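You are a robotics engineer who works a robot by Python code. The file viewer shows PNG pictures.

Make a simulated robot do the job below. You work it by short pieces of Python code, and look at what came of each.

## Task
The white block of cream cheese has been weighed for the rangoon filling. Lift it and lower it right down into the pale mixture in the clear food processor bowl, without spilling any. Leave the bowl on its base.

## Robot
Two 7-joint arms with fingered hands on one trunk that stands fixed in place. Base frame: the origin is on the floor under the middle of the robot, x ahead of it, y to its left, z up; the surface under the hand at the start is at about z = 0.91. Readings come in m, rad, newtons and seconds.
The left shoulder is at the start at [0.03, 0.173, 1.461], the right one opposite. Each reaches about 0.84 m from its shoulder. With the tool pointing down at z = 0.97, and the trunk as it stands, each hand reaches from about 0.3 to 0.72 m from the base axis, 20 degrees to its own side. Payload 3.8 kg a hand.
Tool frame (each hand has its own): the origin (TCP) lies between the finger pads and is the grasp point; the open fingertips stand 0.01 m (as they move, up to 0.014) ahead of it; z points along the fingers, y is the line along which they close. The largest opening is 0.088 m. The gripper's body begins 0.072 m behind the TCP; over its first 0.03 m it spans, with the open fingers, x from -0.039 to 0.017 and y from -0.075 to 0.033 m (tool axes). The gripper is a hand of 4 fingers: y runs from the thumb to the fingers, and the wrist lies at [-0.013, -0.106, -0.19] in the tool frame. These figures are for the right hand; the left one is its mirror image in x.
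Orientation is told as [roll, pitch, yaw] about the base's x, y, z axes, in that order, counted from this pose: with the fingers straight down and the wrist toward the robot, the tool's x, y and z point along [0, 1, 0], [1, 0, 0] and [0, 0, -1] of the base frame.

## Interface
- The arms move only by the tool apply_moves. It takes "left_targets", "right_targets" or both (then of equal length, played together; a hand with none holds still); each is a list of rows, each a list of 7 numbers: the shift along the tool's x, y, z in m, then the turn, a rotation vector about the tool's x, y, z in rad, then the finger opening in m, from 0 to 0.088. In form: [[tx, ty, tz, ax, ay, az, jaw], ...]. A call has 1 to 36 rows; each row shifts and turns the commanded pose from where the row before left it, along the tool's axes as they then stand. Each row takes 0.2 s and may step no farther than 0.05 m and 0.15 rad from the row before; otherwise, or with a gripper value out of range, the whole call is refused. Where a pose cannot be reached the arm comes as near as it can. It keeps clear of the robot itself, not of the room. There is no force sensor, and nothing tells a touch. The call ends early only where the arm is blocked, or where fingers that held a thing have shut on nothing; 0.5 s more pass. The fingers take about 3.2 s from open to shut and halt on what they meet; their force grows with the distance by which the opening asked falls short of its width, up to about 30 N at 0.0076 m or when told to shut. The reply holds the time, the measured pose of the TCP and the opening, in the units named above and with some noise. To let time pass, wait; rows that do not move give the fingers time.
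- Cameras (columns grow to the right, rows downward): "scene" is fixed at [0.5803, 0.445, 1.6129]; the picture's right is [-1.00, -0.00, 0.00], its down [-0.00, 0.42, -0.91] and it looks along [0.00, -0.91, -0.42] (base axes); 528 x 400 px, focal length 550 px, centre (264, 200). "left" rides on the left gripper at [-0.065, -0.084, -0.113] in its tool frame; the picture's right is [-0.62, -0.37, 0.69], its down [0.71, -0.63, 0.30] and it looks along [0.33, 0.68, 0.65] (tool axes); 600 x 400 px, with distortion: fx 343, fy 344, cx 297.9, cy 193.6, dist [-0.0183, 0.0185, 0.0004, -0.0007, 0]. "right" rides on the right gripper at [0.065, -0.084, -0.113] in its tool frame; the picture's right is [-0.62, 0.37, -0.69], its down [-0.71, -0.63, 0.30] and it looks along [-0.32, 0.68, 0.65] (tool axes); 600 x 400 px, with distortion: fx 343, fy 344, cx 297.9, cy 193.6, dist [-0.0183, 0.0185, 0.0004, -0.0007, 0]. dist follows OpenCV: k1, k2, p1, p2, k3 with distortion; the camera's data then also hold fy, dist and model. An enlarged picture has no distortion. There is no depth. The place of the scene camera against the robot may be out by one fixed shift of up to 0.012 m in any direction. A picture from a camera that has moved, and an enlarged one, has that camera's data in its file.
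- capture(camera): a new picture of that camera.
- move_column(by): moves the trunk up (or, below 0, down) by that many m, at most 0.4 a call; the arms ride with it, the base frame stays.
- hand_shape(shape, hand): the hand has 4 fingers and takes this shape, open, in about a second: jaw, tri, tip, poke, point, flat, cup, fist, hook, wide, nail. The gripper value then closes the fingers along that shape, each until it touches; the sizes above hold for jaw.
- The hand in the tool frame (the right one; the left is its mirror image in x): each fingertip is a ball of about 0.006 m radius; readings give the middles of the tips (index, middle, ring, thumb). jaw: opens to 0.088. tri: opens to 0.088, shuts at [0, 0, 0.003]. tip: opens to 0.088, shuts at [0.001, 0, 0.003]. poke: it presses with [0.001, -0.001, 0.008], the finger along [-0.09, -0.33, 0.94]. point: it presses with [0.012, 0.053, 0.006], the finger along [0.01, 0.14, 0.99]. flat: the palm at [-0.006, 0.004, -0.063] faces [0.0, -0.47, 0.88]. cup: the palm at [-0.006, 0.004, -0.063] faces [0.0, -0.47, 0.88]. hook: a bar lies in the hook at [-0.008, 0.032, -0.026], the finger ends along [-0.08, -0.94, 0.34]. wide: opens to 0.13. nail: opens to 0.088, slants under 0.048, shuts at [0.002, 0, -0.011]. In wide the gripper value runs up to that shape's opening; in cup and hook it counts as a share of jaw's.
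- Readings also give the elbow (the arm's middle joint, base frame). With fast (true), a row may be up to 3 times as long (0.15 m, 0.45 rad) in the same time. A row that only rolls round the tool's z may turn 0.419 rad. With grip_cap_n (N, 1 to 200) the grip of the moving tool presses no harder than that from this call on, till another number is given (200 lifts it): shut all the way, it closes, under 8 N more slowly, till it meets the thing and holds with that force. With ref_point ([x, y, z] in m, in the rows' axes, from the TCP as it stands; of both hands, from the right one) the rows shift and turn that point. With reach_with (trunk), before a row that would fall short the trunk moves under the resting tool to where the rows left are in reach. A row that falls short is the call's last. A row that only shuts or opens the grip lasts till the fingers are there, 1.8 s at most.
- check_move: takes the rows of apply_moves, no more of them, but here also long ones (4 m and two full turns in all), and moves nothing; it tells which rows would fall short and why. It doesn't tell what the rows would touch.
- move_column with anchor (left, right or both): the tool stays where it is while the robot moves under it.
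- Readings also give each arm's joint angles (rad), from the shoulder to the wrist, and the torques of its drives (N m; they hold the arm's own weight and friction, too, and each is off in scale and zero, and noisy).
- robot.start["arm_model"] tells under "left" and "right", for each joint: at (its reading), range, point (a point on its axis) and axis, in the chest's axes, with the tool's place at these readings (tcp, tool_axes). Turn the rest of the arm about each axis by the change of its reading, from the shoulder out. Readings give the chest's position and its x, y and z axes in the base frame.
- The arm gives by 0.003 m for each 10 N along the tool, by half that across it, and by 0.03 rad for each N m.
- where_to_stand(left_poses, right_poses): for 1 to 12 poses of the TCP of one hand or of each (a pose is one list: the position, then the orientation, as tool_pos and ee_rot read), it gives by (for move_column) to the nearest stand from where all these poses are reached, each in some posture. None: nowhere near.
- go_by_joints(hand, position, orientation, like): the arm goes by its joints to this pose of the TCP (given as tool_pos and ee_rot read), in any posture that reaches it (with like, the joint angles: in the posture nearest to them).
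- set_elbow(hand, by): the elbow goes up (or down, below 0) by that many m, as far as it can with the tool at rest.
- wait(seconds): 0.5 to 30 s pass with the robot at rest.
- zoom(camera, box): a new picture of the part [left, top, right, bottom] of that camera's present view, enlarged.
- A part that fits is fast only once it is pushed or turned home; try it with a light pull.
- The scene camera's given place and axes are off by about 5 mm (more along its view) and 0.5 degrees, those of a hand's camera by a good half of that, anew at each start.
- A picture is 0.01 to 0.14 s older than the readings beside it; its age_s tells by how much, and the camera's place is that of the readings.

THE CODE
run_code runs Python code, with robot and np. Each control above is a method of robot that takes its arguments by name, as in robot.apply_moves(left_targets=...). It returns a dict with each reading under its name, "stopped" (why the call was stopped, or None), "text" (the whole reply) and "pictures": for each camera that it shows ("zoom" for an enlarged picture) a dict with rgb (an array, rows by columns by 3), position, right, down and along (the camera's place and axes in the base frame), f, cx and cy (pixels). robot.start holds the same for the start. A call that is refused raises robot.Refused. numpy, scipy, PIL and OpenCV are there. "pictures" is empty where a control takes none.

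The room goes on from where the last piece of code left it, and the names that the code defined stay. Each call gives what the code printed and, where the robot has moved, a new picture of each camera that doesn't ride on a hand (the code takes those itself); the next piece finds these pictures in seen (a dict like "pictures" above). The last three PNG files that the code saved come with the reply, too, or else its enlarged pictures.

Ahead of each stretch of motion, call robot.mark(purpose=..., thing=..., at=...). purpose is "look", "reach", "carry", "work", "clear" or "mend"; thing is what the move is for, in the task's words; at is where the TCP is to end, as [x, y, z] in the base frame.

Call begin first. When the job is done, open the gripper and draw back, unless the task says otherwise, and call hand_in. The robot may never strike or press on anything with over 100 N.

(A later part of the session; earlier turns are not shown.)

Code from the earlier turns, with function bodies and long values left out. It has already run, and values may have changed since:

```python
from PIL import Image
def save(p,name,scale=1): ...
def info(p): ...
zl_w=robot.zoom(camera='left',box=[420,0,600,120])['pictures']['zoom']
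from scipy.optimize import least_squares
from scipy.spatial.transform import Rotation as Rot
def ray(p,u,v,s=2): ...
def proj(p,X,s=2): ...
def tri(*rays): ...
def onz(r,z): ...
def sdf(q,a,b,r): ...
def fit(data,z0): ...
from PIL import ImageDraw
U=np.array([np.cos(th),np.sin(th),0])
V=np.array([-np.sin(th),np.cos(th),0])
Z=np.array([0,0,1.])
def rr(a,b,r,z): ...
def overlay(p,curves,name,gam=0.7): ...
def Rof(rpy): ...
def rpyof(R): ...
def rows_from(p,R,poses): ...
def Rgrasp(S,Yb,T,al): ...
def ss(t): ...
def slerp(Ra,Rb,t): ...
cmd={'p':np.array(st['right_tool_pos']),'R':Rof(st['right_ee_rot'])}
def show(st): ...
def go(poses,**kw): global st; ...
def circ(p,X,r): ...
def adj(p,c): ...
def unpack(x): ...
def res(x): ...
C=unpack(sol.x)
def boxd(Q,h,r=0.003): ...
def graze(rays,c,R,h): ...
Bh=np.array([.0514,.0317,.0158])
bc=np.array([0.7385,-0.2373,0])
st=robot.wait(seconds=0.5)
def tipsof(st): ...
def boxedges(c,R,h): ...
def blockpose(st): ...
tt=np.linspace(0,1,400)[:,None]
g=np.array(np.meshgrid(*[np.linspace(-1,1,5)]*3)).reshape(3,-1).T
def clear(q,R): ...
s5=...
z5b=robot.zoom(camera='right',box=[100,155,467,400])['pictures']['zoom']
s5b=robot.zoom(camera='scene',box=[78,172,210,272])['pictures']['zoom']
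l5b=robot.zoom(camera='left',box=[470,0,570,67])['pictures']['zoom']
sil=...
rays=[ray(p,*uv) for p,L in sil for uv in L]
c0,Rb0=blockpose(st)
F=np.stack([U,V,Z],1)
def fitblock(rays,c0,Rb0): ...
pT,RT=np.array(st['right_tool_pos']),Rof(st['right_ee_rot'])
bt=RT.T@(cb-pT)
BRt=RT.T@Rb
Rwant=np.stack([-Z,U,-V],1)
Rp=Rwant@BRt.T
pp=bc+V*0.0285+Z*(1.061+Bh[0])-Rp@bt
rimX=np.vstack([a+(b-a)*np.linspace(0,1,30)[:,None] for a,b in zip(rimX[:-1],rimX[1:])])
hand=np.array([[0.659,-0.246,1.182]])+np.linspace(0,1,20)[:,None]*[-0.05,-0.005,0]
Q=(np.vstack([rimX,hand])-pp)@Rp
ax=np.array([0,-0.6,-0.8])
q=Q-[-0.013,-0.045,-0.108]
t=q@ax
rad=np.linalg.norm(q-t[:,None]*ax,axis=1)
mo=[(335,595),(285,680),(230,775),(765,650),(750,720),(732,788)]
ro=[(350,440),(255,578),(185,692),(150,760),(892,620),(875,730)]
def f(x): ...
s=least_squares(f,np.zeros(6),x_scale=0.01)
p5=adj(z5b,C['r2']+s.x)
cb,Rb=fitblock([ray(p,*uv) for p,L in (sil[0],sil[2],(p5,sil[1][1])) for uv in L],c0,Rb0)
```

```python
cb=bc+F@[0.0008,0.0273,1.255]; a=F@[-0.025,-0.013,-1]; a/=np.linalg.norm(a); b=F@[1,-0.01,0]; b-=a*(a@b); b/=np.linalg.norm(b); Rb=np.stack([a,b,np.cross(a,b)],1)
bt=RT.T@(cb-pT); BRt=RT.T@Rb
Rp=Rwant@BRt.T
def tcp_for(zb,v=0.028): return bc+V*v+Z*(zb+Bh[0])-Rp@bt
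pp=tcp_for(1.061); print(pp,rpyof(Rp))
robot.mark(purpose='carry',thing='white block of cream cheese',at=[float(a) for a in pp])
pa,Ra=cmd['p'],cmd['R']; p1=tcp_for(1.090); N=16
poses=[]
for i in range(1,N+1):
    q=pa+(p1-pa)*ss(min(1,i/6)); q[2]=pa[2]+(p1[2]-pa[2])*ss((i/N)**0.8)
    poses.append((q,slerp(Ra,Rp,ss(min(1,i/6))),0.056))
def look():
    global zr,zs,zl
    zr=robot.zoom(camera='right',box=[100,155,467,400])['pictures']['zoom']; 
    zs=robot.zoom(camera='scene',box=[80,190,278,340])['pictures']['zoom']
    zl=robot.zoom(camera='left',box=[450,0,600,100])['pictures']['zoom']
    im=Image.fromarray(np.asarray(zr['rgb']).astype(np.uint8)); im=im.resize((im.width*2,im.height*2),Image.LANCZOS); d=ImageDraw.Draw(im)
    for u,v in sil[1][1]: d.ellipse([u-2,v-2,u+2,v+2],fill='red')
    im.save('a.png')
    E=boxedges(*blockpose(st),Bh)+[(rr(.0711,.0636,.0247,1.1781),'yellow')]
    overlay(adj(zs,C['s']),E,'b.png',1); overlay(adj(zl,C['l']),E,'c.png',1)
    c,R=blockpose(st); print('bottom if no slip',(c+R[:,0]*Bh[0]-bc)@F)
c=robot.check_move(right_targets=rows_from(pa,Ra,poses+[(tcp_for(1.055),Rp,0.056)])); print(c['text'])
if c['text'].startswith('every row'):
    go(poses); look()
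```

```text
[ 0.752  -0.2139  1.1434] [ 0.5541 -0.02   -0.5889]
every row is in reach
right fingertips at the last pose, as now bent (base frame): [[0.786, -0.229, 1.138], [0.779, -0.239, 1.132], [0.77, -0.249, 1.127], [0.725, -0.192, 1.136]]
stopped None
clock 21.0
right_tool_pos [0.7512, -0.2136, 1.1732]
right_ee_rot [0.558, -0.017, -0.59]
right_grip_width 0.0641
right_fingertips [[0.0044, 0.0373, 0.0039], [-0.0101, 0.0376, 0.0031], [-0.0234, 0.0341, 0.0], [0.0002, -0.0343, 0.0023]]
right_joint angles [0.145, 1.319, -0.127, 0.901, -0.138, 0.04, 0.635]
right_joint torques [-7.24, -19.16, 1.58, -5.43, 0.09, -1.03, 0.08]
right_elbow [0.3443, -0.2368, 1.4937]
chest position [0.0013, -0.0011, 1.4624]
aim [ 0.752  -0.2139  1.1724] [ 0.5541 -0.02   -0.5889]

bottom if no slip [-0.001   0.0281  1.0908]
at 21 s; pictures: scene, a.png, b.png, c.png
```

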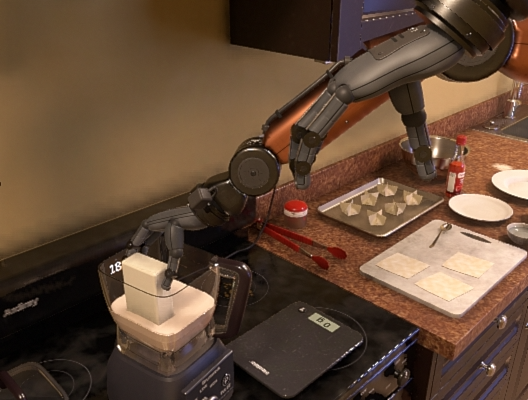

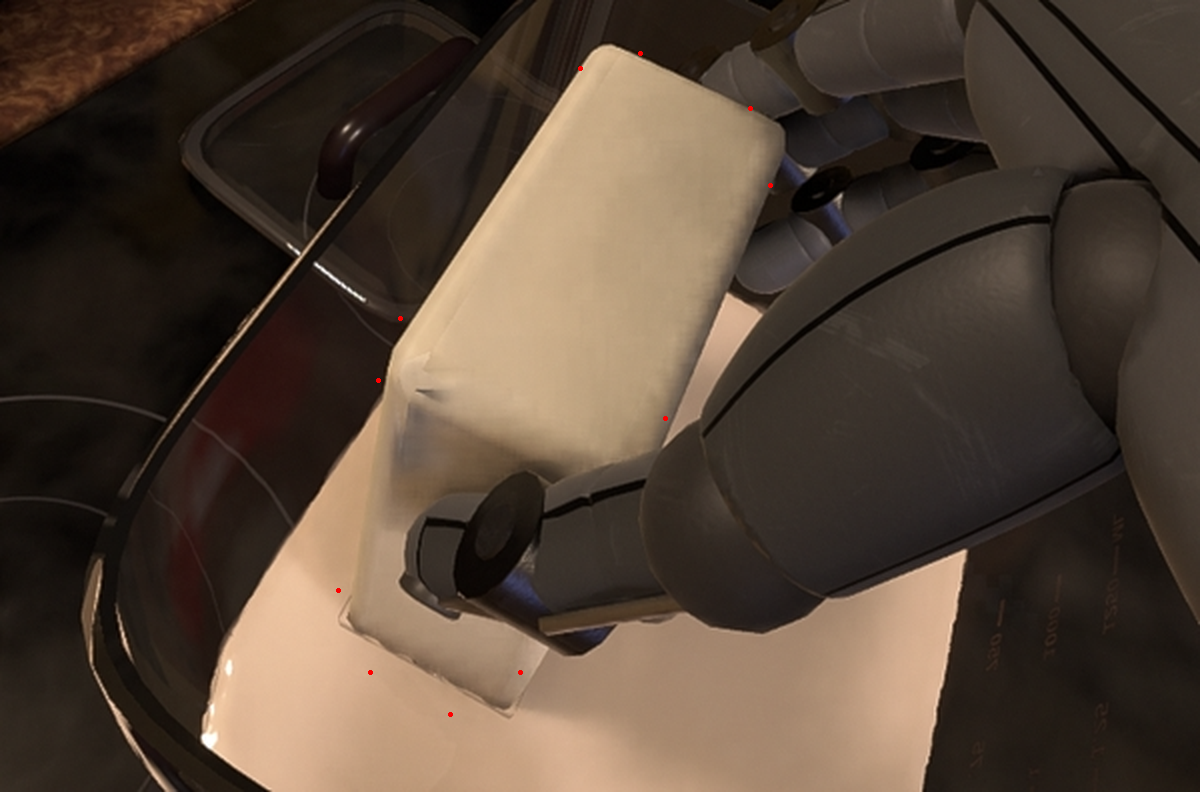

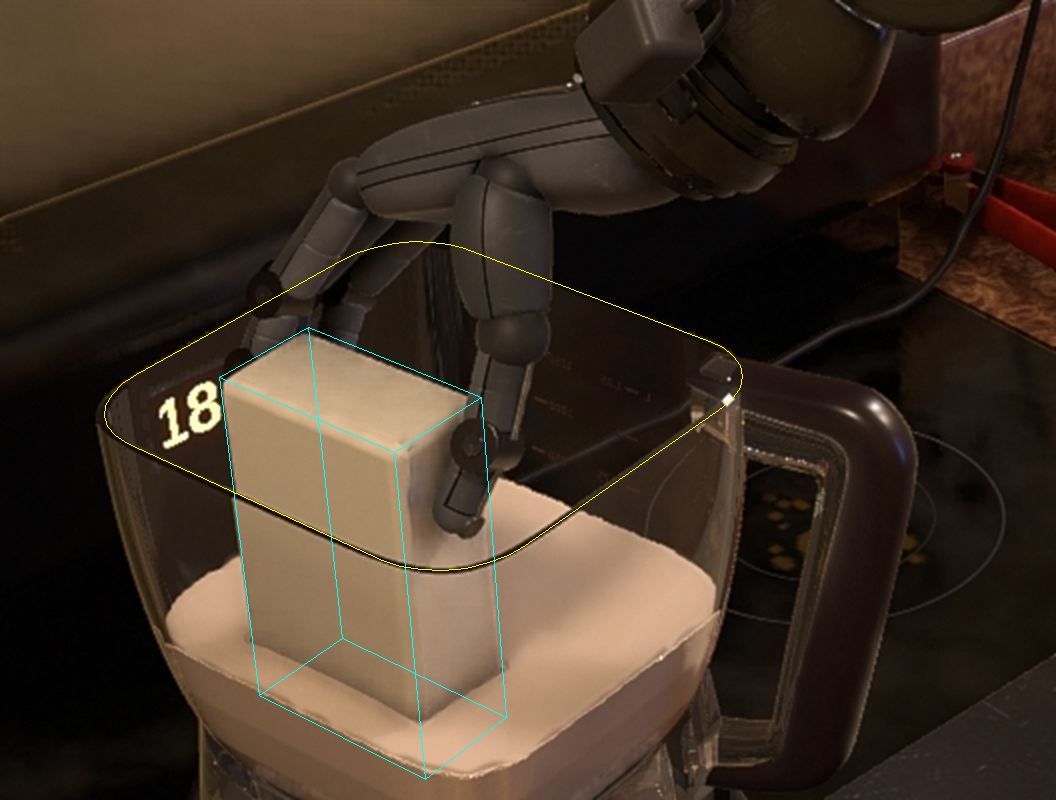

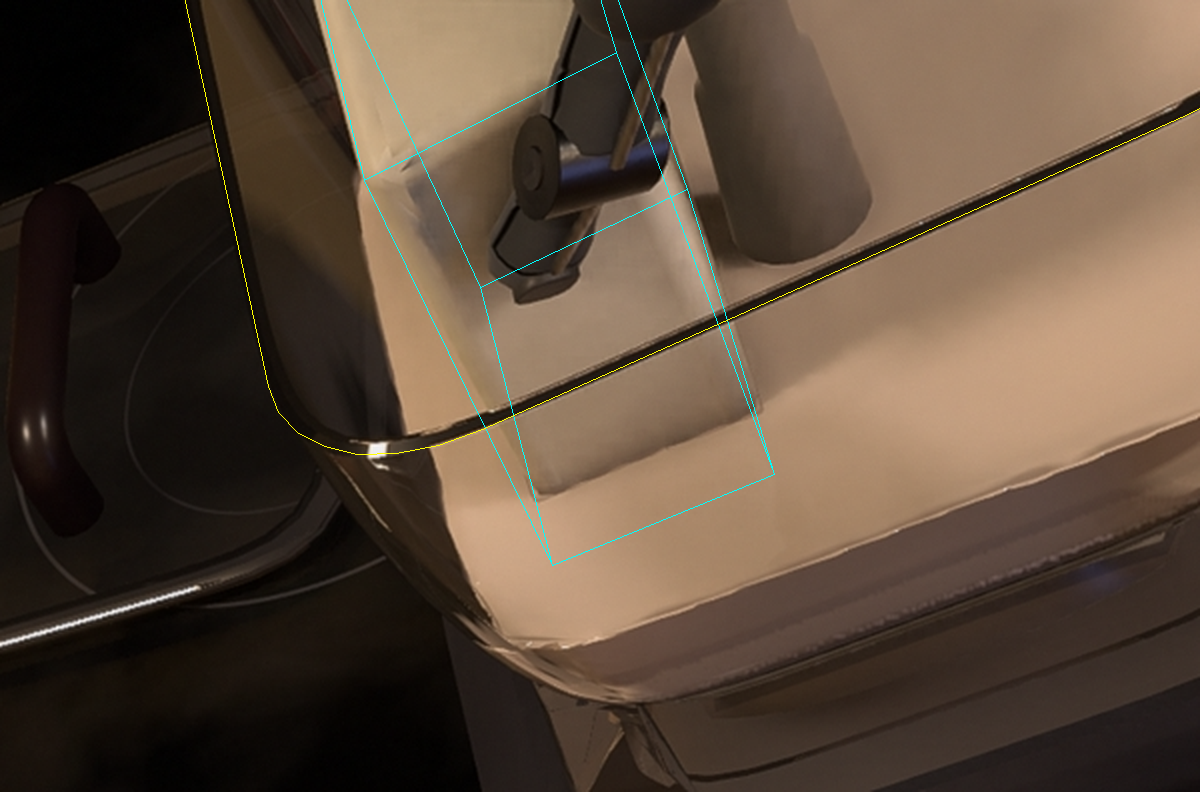

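```python
pa=cmd['p']; p1=tcp_for(1.069); N=7
go([(pa+(p1-pa)*ss(i/N),Rp,0.056) for i in range(1,N+1)]); look()
```

```text
stopped None
clock 22.6
right_tool_pos [0.7513, -0.2136, 1.1529]
right_ee_rot [0.559, -0.021, -0.59]
right_grip_width 0.0641
right_fingertips [[0.0044, 0.0373, 0.0039], [-0.0109, 0.0368, 0.0027], [-0.0234, 0.0341, 0.0], [0.0002, -0.0343, 0.0023]]
right_joint angles [0.164, 1.375, -0.115, 0.85, -0.141, 0.033, 0.625]
right_joint torques [-6.93, -18.32, 2.09, -5.32, 0.04, -0.94, 0.04]
right_elbow [0.3499, -0.234, 1.4708]
chest position [0.0013, -0.001, 1.4624]
aim [ 0.752  -0.2139  1.1514] [ 0.5541 -0.02   -0.5889]

bottom if no slip [-0.0006  0.0283  1.0705]
at 24 s; pictures: scene, a.png, b.png, c.png
```

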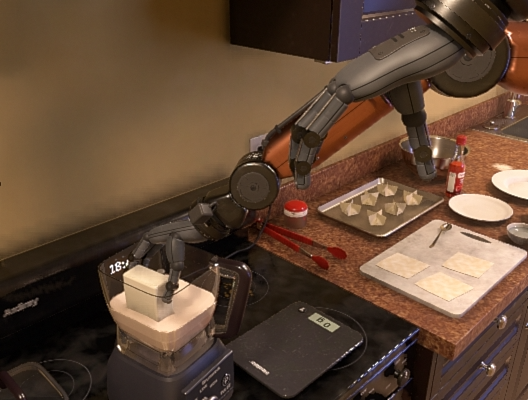

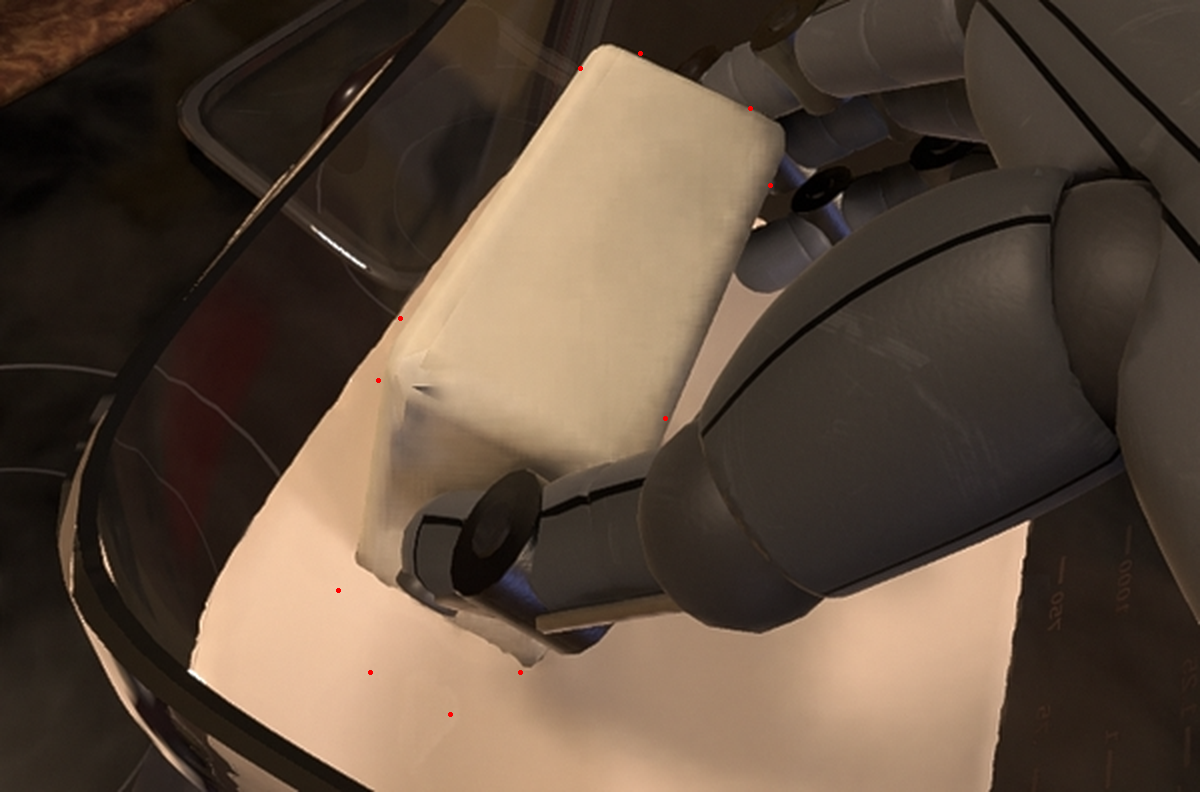

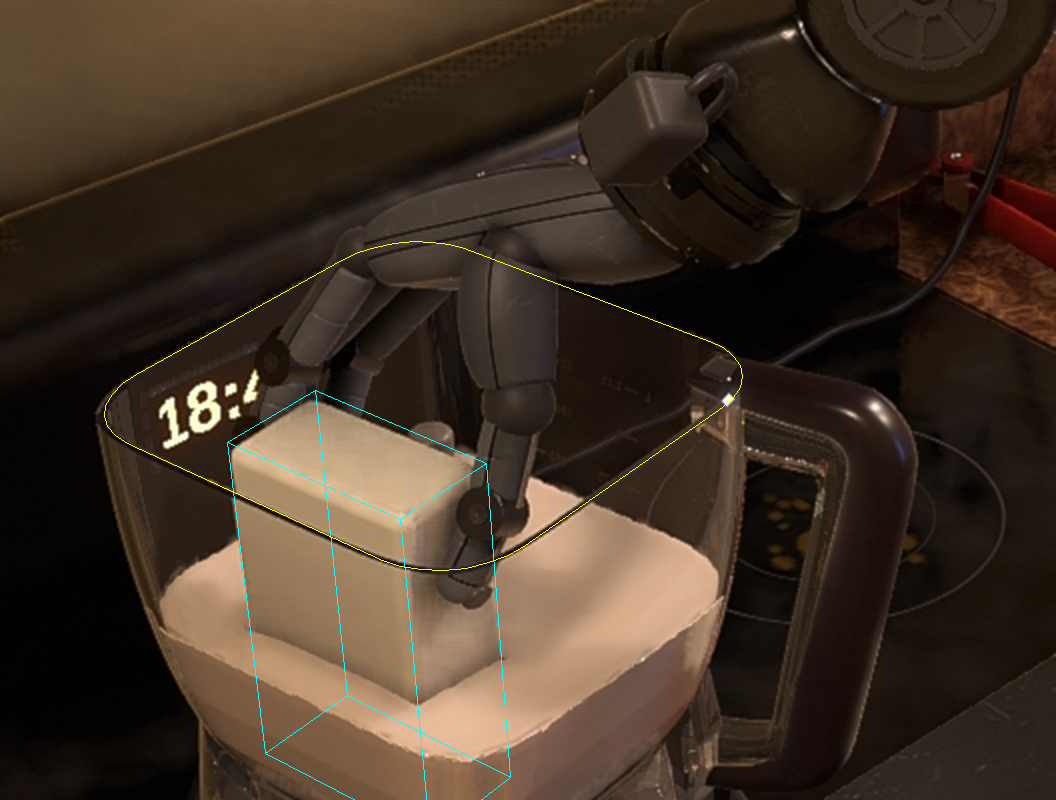

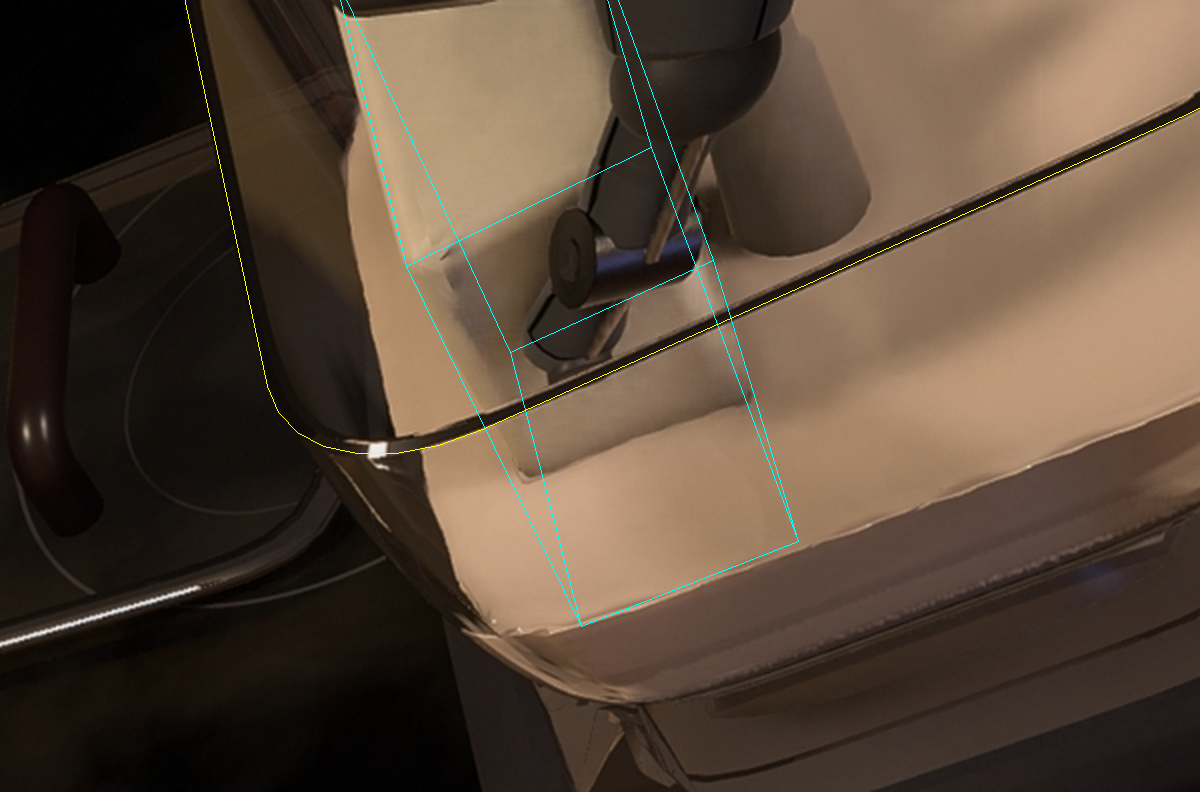

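```python
pa=cmd['p']; p1=tcp_for(1.060,0.0275); N=4
go([(pa+(p1-pa)*ss(i/N),Rp,0.056) for i in range(1,N+1)]); look()
```

```text
stopped None
clock 25.1
right_tool_pos [0.7513, -0.2148, 1.1493]
right_ee_rot [0.561, -0.025, -0.589]
right_grip_width 0.0636
right_fingertips [[0.0044, 0.0373, 0.0039], [-0.0085, 0.0373, 0.0028], [-0.0234, 0.0341, 0.0], [0.0004, -0.0357, 0.0032]]
right_joint angles [0.175, 1.391, -0.103, 0.827, -0.147, 0.033, 0.616]
right_joint torques [-5.14, -13.55, 1.39, -2.39, -0.15, 0.04, -0.08]
right_elbow [0.3467, -0.2368, 1.4644]
chest position [-0.0007, -0.0007, 1.4629]
aim [ 0.7517 -0.2143  1.1424] [ 0.5541 -0.02   -0.5889]

bottom if no slip [0.0004 0.0275 1.0669]
at 25 s; pictures: scene, a.png, b.png, c.png
```

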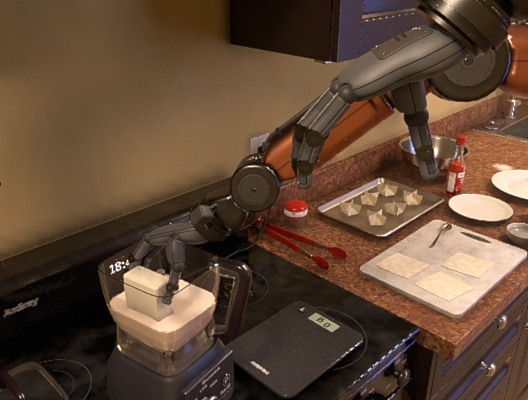

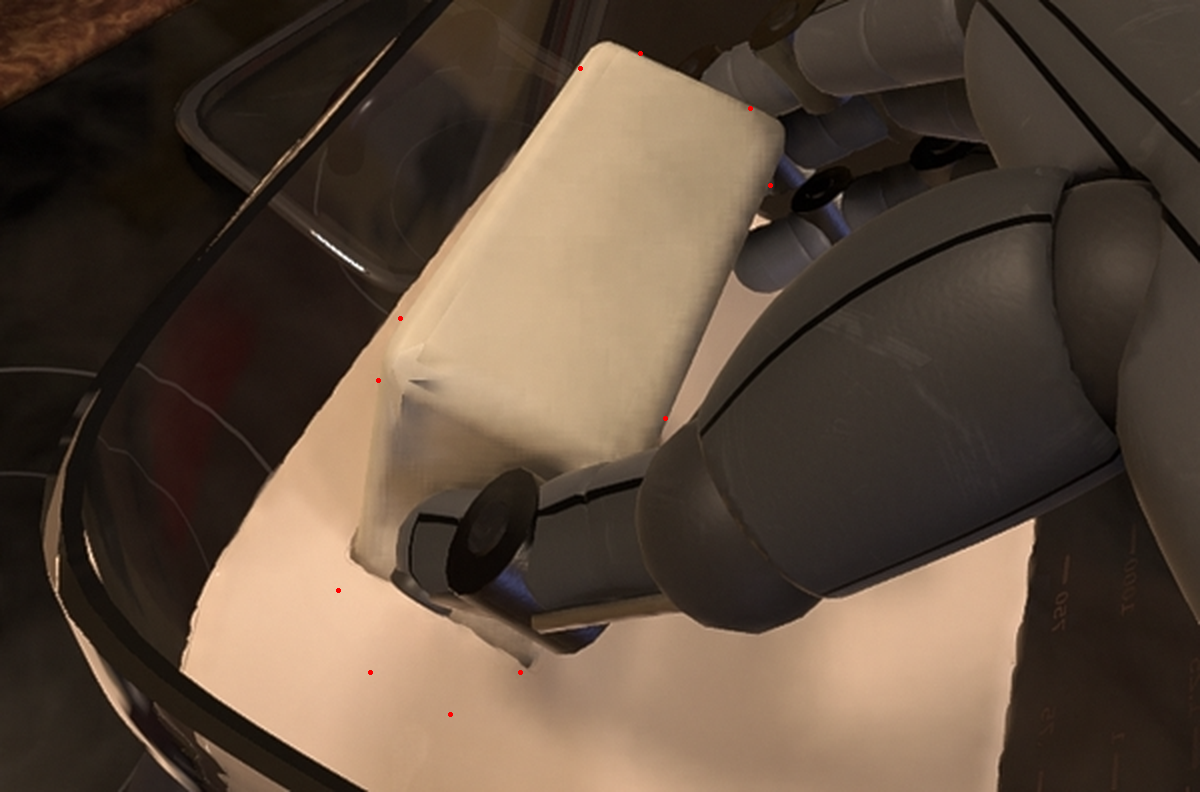

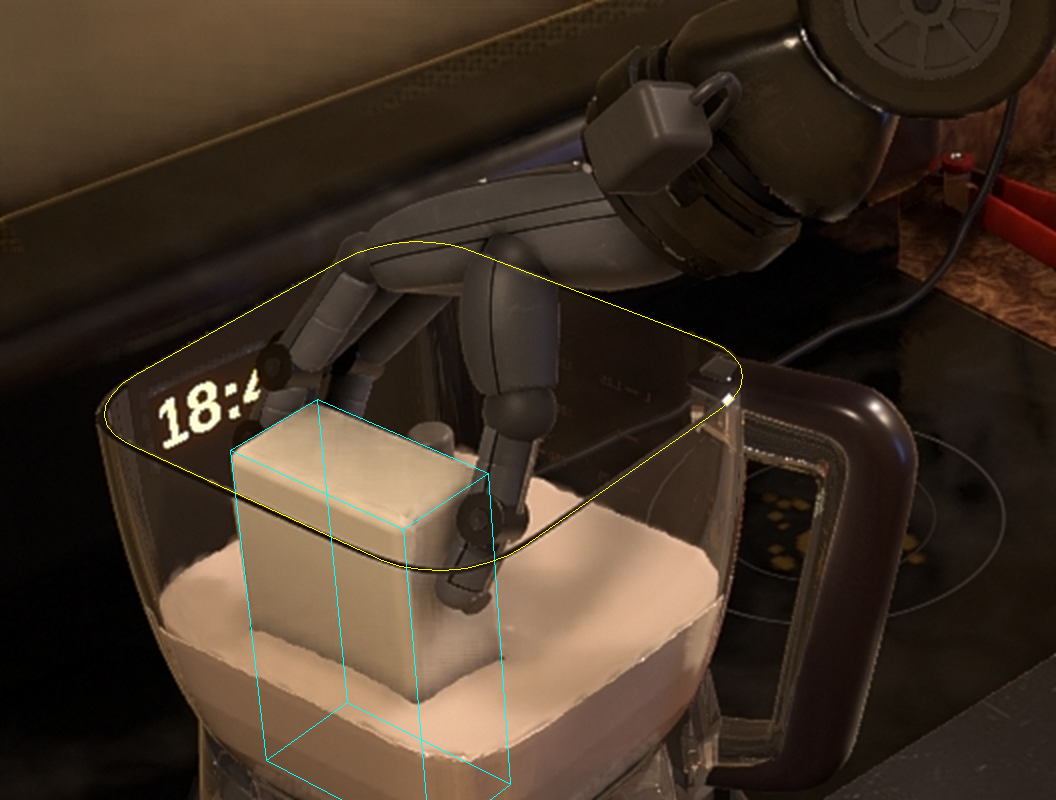

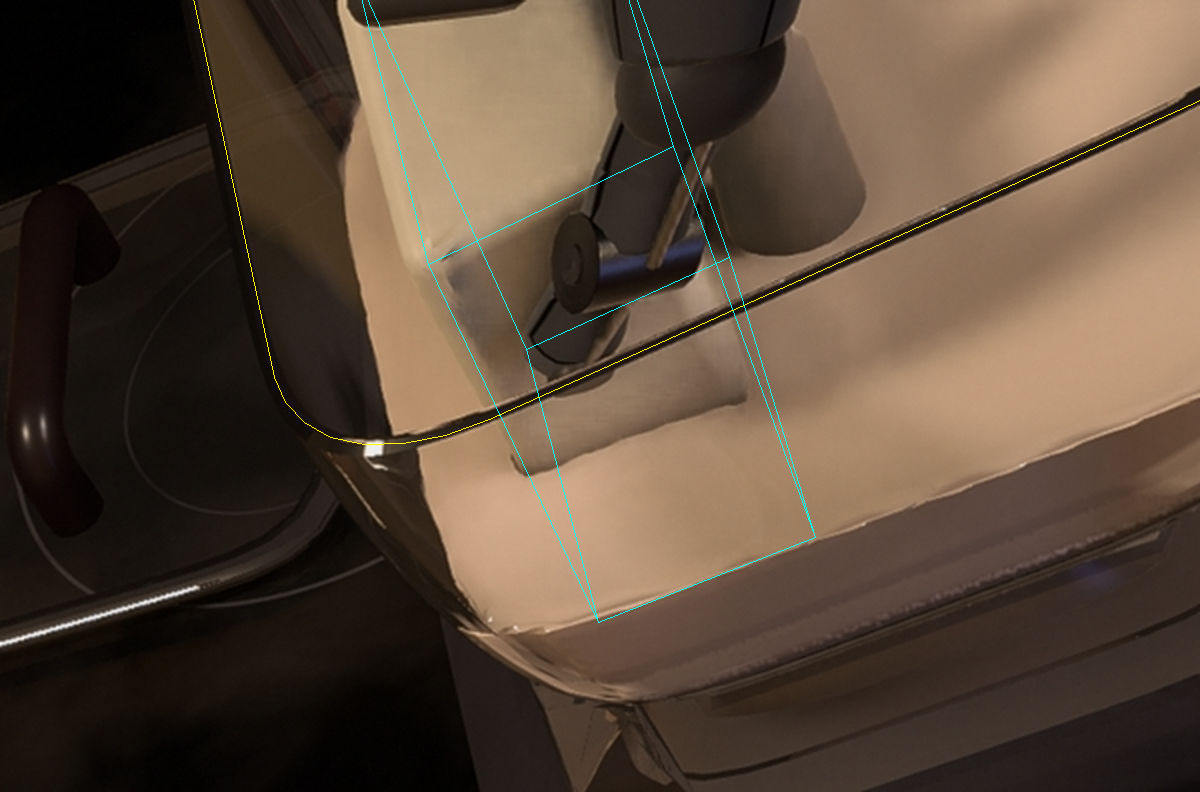

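```python
T=[]
for i in range(4):
    r=robot.capture(camera='scene')
    if 'right_joint torques' in r: T.append(r['right_joint torques'])
T.append(st['right_joint torques']); T=np.array(T); print(T, r.get('clock'))
m=robot.start['arm_model']['right']; q=np.array(st['right_joint angles'])-m['at']
Rr=np.eye(3); tr=np.zeros(3); Pj=[];Aj=[]
for i in range(7):
    pt=Rr@np.array(m['point'][i])+tr; a=Rr@np.array(m['axis'][i]); Pj.append(pt+st['chest position']);Aj.append(a)
    Q=Rot.from_rotvec(a*q[i]).as_matrix(); Rr=Q@Rr; tr=Q@(tr-pt)+pt
print(Rr@m['tcp']+tr+st['chest position'])
base=np.mean([[-7.24,-19.16,1.58,-5.43,0.09,-1.03,0.08],[-6.93,-18.32,2.09,-5.32,0.04,-0.94,0.04]],0)
dT=T.mean(0)-base
def f(x):
    X=bc+F@[x[3],x[4],1.068]
    return (np.array([-a@np.cross(X-p,F@x[:3]) for p,a in zip(Pj,Aj)])-dT)/[.4,.4,.3,.3,.05,.05,.04]
s=least_squares(f,[0,0,7,0,0.028]); print(dT,s.x,np.sqrt(np.diag(np.linalg.inv(s.jac.T@s.jac))),s.fun)
zz=robot.zoom(camera='scene',box=[105,285,225,376])['pictures']['zoom']; overlay(zz,[],'a.png')
```

```text
[[ -5.14 -13.55   1.39  -2.39  -0.15   0.04  -0.08]] None
[ 0.7515 -0.2155  1.1497]
[ 1.945  5.19  -0.445  2.985 -0.215  1.025 -0.14 ] [ 1.5069  0.5572  7.3175 -0.0523 -0.0076] [2.9855 1.9134 1.425  0.082  0.057 ] [-0.6367  0.0093 -1.0509  0.1173  0.9025 -0.0264 -0.5727]
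at 25 s; pictures: a.png
```

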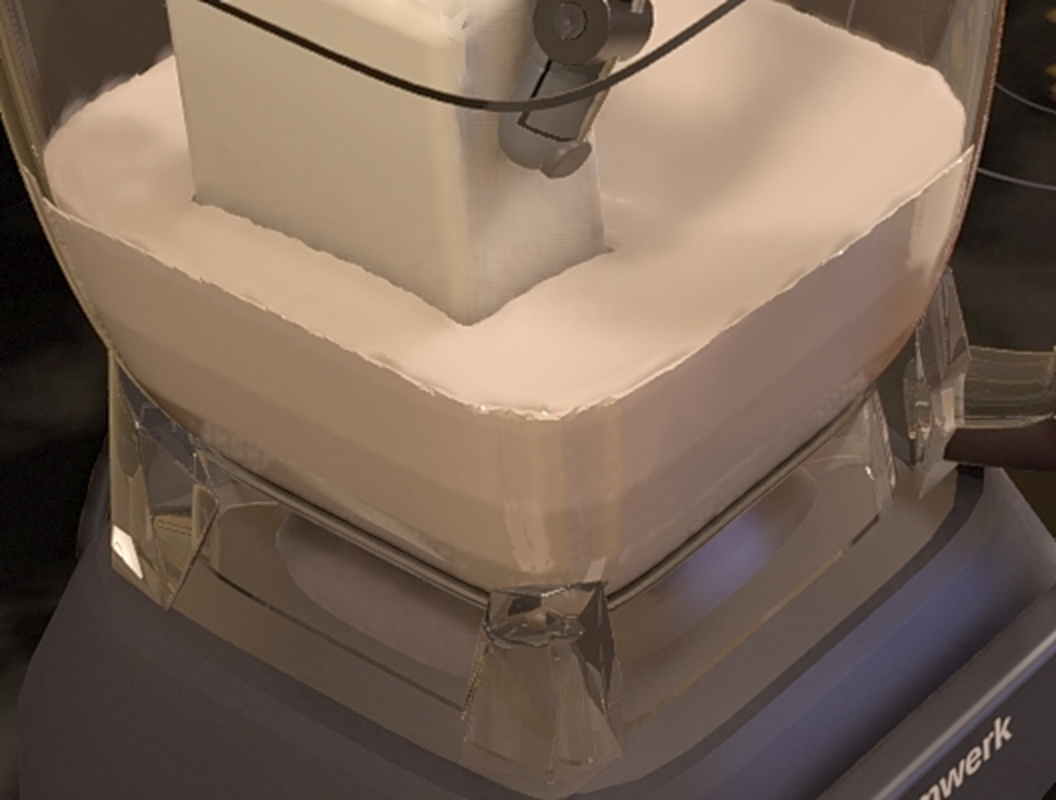

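```python
pend=np.array([0.62,-0.29,1.34])
robot.mark(purpose='clear',thing='white block of cream cheese',at=[float(a) for a in pend])
pa=cmd['p']
go([(pa+Z*0.003,Rp,0.056),(pa+Z*0.006,Rp,0.064),(pa+Z*0.007,Rp,0.071),(pa+Z*0.007,Rp,0.078)]); look()
```

```text
stopped None
clock 26.8
right_tool_pos [0.7508, -0.2137, 1.1506]
right_ee_rot [0.559, -0.018, -0.592]
right_grip_width 0.078
right_fingertips [[0.0045, 0.0464, 0.0029], [-0.0105, 0.0432, 0.0025], [-0.0238, 0.046, 0.0], [-0.0002, -0.0458, 0.0016]]
right_joint angles [0.169, 1.381, -0.11, 0.845, -0.143, 0.033, 0.62]
right_joint torques [-6.55, -17.08, 1.65, -4.56, -0.01, -0.59, 0.01]
right_elbow [0.3467, -0.2359, 1.4679]
chest position [0.0001, -0.0001, 1.4632]
aim [ 0.7517 -0.2143  1.1494] [ 0.5541 -0.02   -0.5889]

bottom if no slip [-0.0012  0.0279  1.0682]
at 27 s; pictures: scene, a.png, b.png, c.png
```

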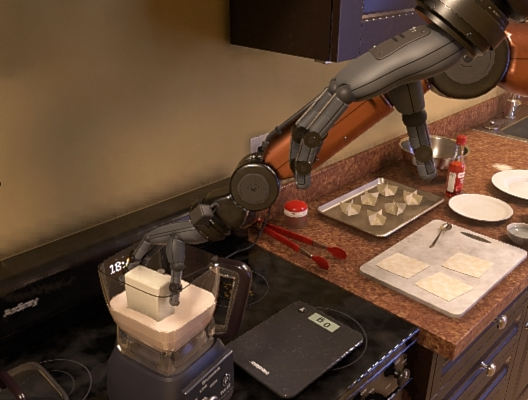

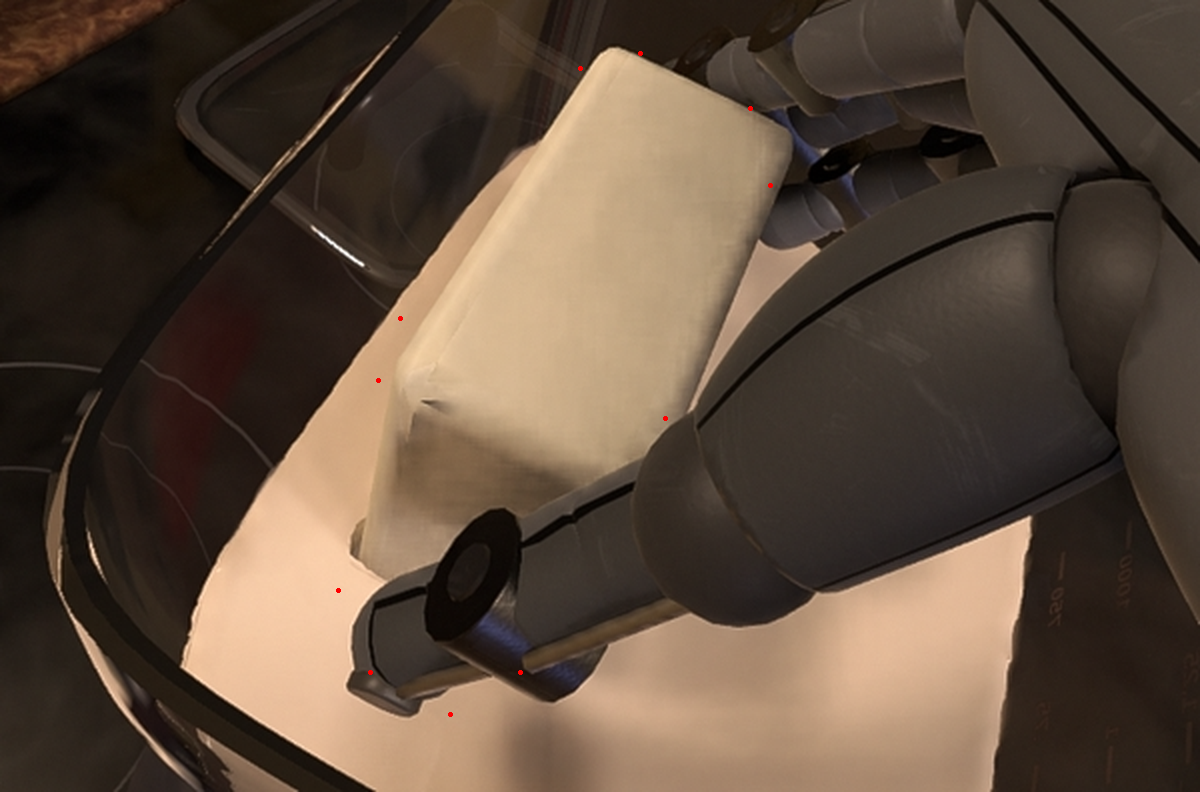

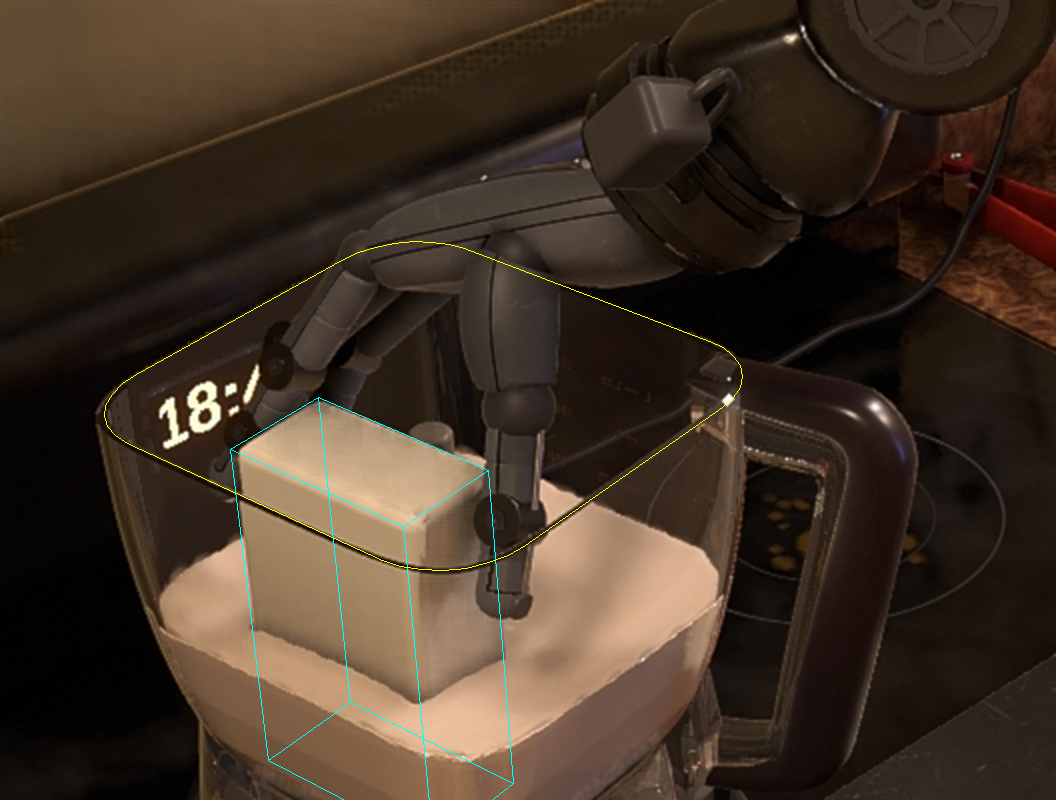

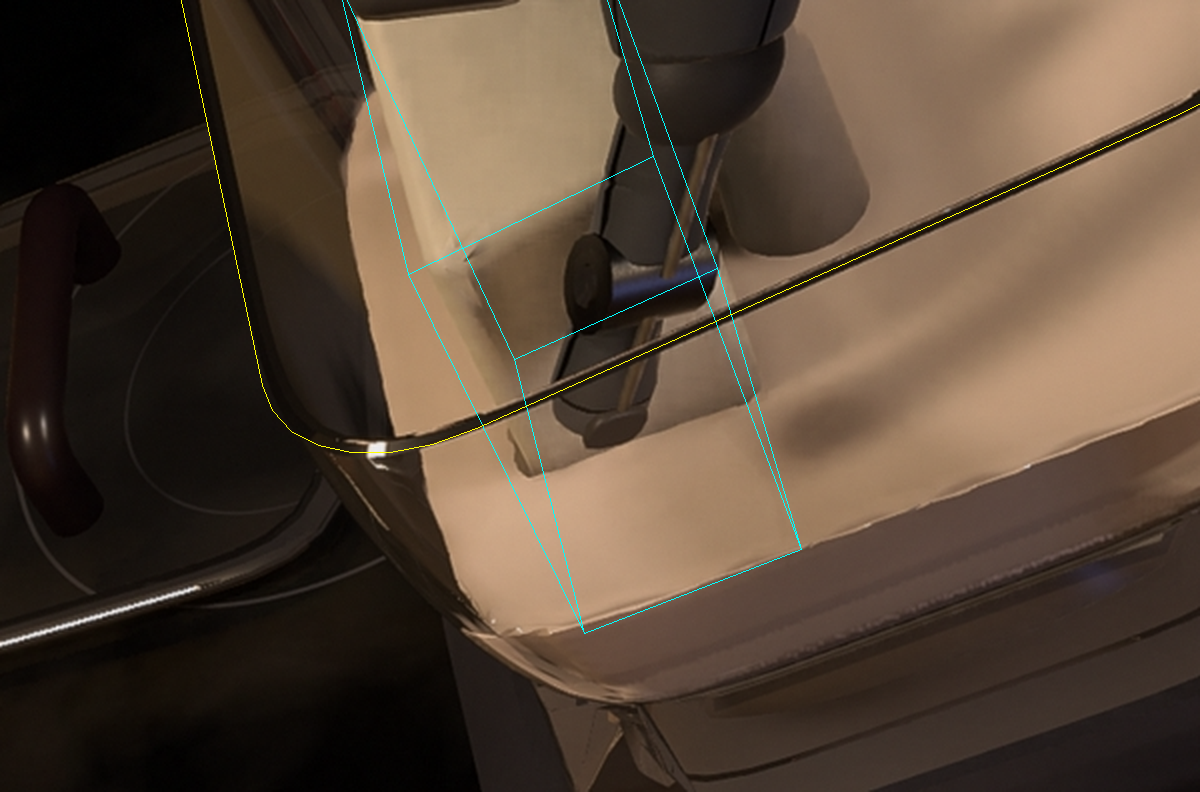

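```python
pa=cmd['p']; ctrl=np.array([pa,pa+Z*0.12,pa+Z*0.16,pend])
B=(1-tt)**3*ctrl[0]+3*(1-tt)**2*tt*ctrl[1]+3*(1-tt)*tt**2*ctrl[2]+tt**3*ctrl[3]
L=np.r_[0,np.cumsum(np.linalg.norm(np.diff(B,axis=0),axis=1))]
N=14; poses=[]
for i in range(1,N+1):
    q=np.array([np.interp(ss(i/N)*L[-1],L,B[:,k]) for k in range(3)]); poses.append((q,Rp,0.078 if q[2]<1.23 else 0.088))
print(np.array([(q-bc)@F for q,_,_ in poses[:6]]))
robot.mark(purpose='clear',thing='white block of cream cheese',at=[float(a) for a in pend])
go(poses)
f1=robot.zoom(camera='scene',box=[80,225,265,365])['pictures']['zoom']
robot.wait(seconds=2)
f2=robot.zoom(camera='scene',box=[80,225,265,365])['pictures']['zoom']
save(f1,'a.png',2); overlay(adj(f2,C['s']),[(rr(.0711,.0636,.0247,1.1781),'yellow')],'b.png',1)
f3=robot.zoom(camera='left',box=[420,0,600,120])['pictures']['zoom']; save(f3,'c.png',2)
```

```text
[[-0.002   0.0264  1.1536]
 [-0.002   0.0264  1.1651]
 [-0.0021  0.0263  1.1828]
 [-0.0024  0.0257  1.2054]
 [-0.0034  0.0236  1.2316]
 [-0.0063  0.0177  1.2595]]
stopped None
clock 30.1
right_tool_pos [0.6189, -0.2893, 1.3409]
right_ee_rot [0.559, -0.018, -0.592]
right_grip_width 0.0838
right_fingertips [[0.0051, 0.0498, 0.0019], [-0.0099, 0.0497, 0.0028], [-0.0236, 0.0509, 0.0003], [0.0005, -0.0502, 0.0009]]
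right_joint angles [0.274, 0.586, -0.016, 1.705, -0.188, -0.042, 0.525]
right_joint torques [-4.47, -12.88, 2.81, -4.5, -0.02, -0.53, 0.03]
right_elbow [0.2307, -0.312, 1.678]
chest position [0.0001, -0.0, 1.4632]
aim [ 0.62 -0.29  1.34] [ 0.5541 -0.02   -0.5889]
at 32 s; pictures: scene, a.png, b.png, c.png
```

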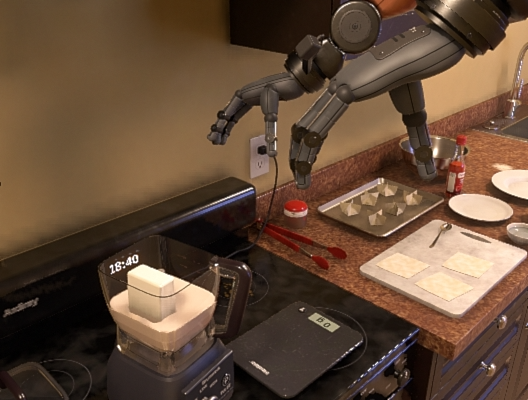

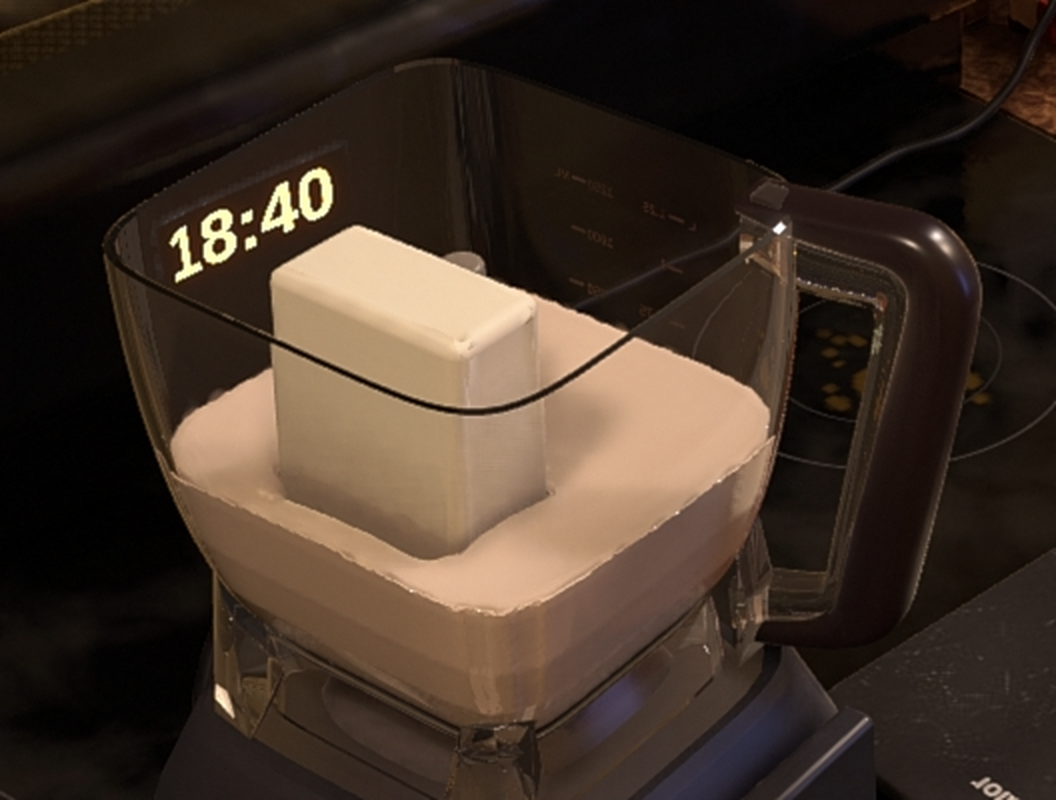

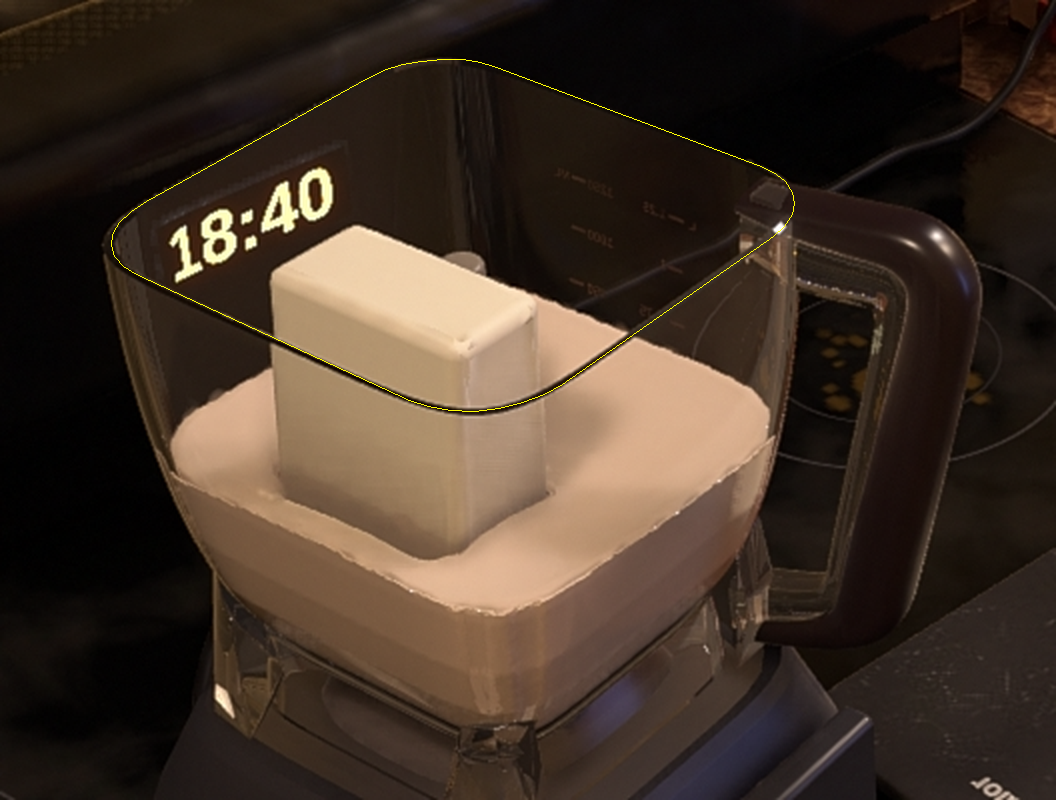

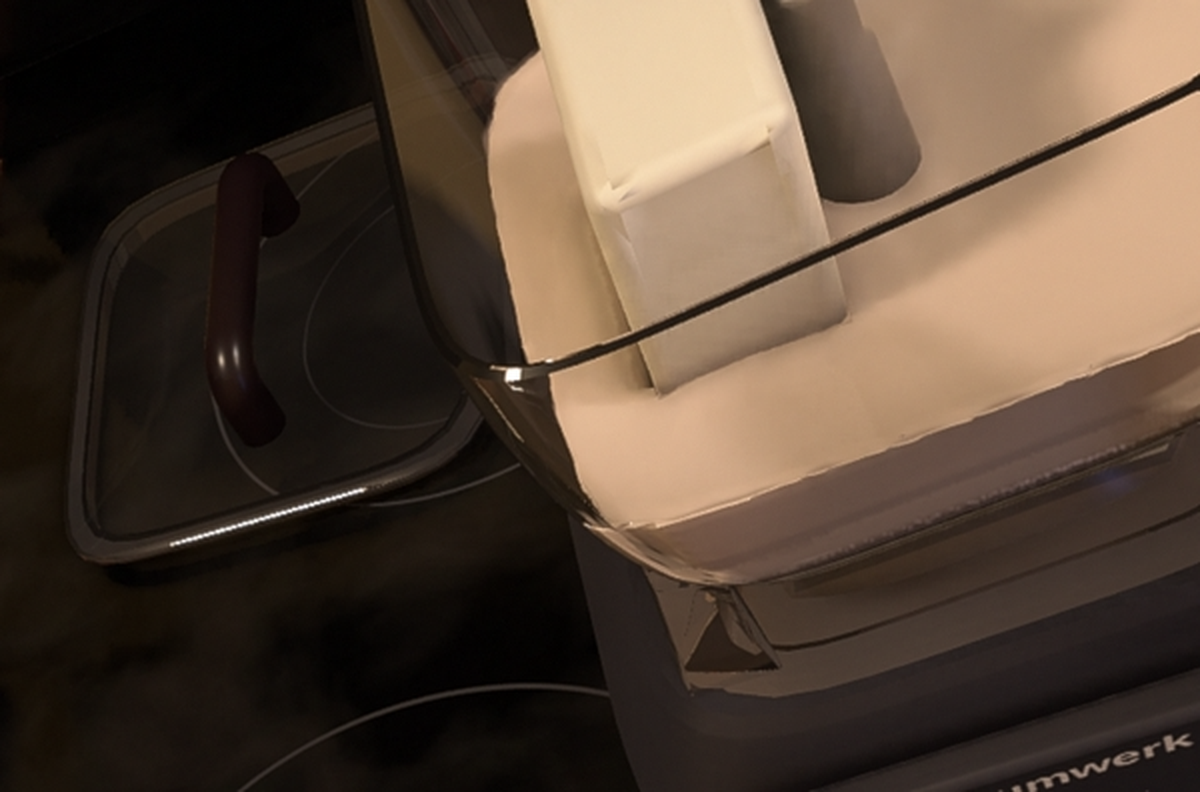

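```python
silf=[(adj(f2,C['s']),[(285,262),(340,231),(375,231),(520,290),(272,300),(279,460),(538,330),(547,475)]),(adj(f3,C['l']),[(530,10),(575,165),(600,255),(645,370),(765,15),(790,95),(805,145),(843,290)])]
rays=[ray(p,*uv) for p,L in silf for uv in L]
cf,Rf=fitblock(rays,bc+V*0.025+Z*1.119,Rwant)
Xc=cf+(g*Bh)@Rf.T; print('lowest',Xc[:,2].min(),'highest',Xc[:,2].max(),'tilt',np.degrees(np.arccos(-Rf[2,0])))
```

```text
res 0.00019064269389266968 0.000390722305579385 centre uvz [-0.0006  0.0235  1.1196] bottom [-0.0004  0.0263  1.0683] 
axes [[ 0.0045  0.9996  0.028 ]
 [ 0.055   0.0277 -0.9981]
 [-0.9985  0.006  -0.0548]]
lowest 1.0671960162977496 highest 1.1719555544986495 tilt 3.163099363414208
at 32 s; pictures: none, as the robot has not moved
```

Request:
hand_in()

```text
Handed in.
```

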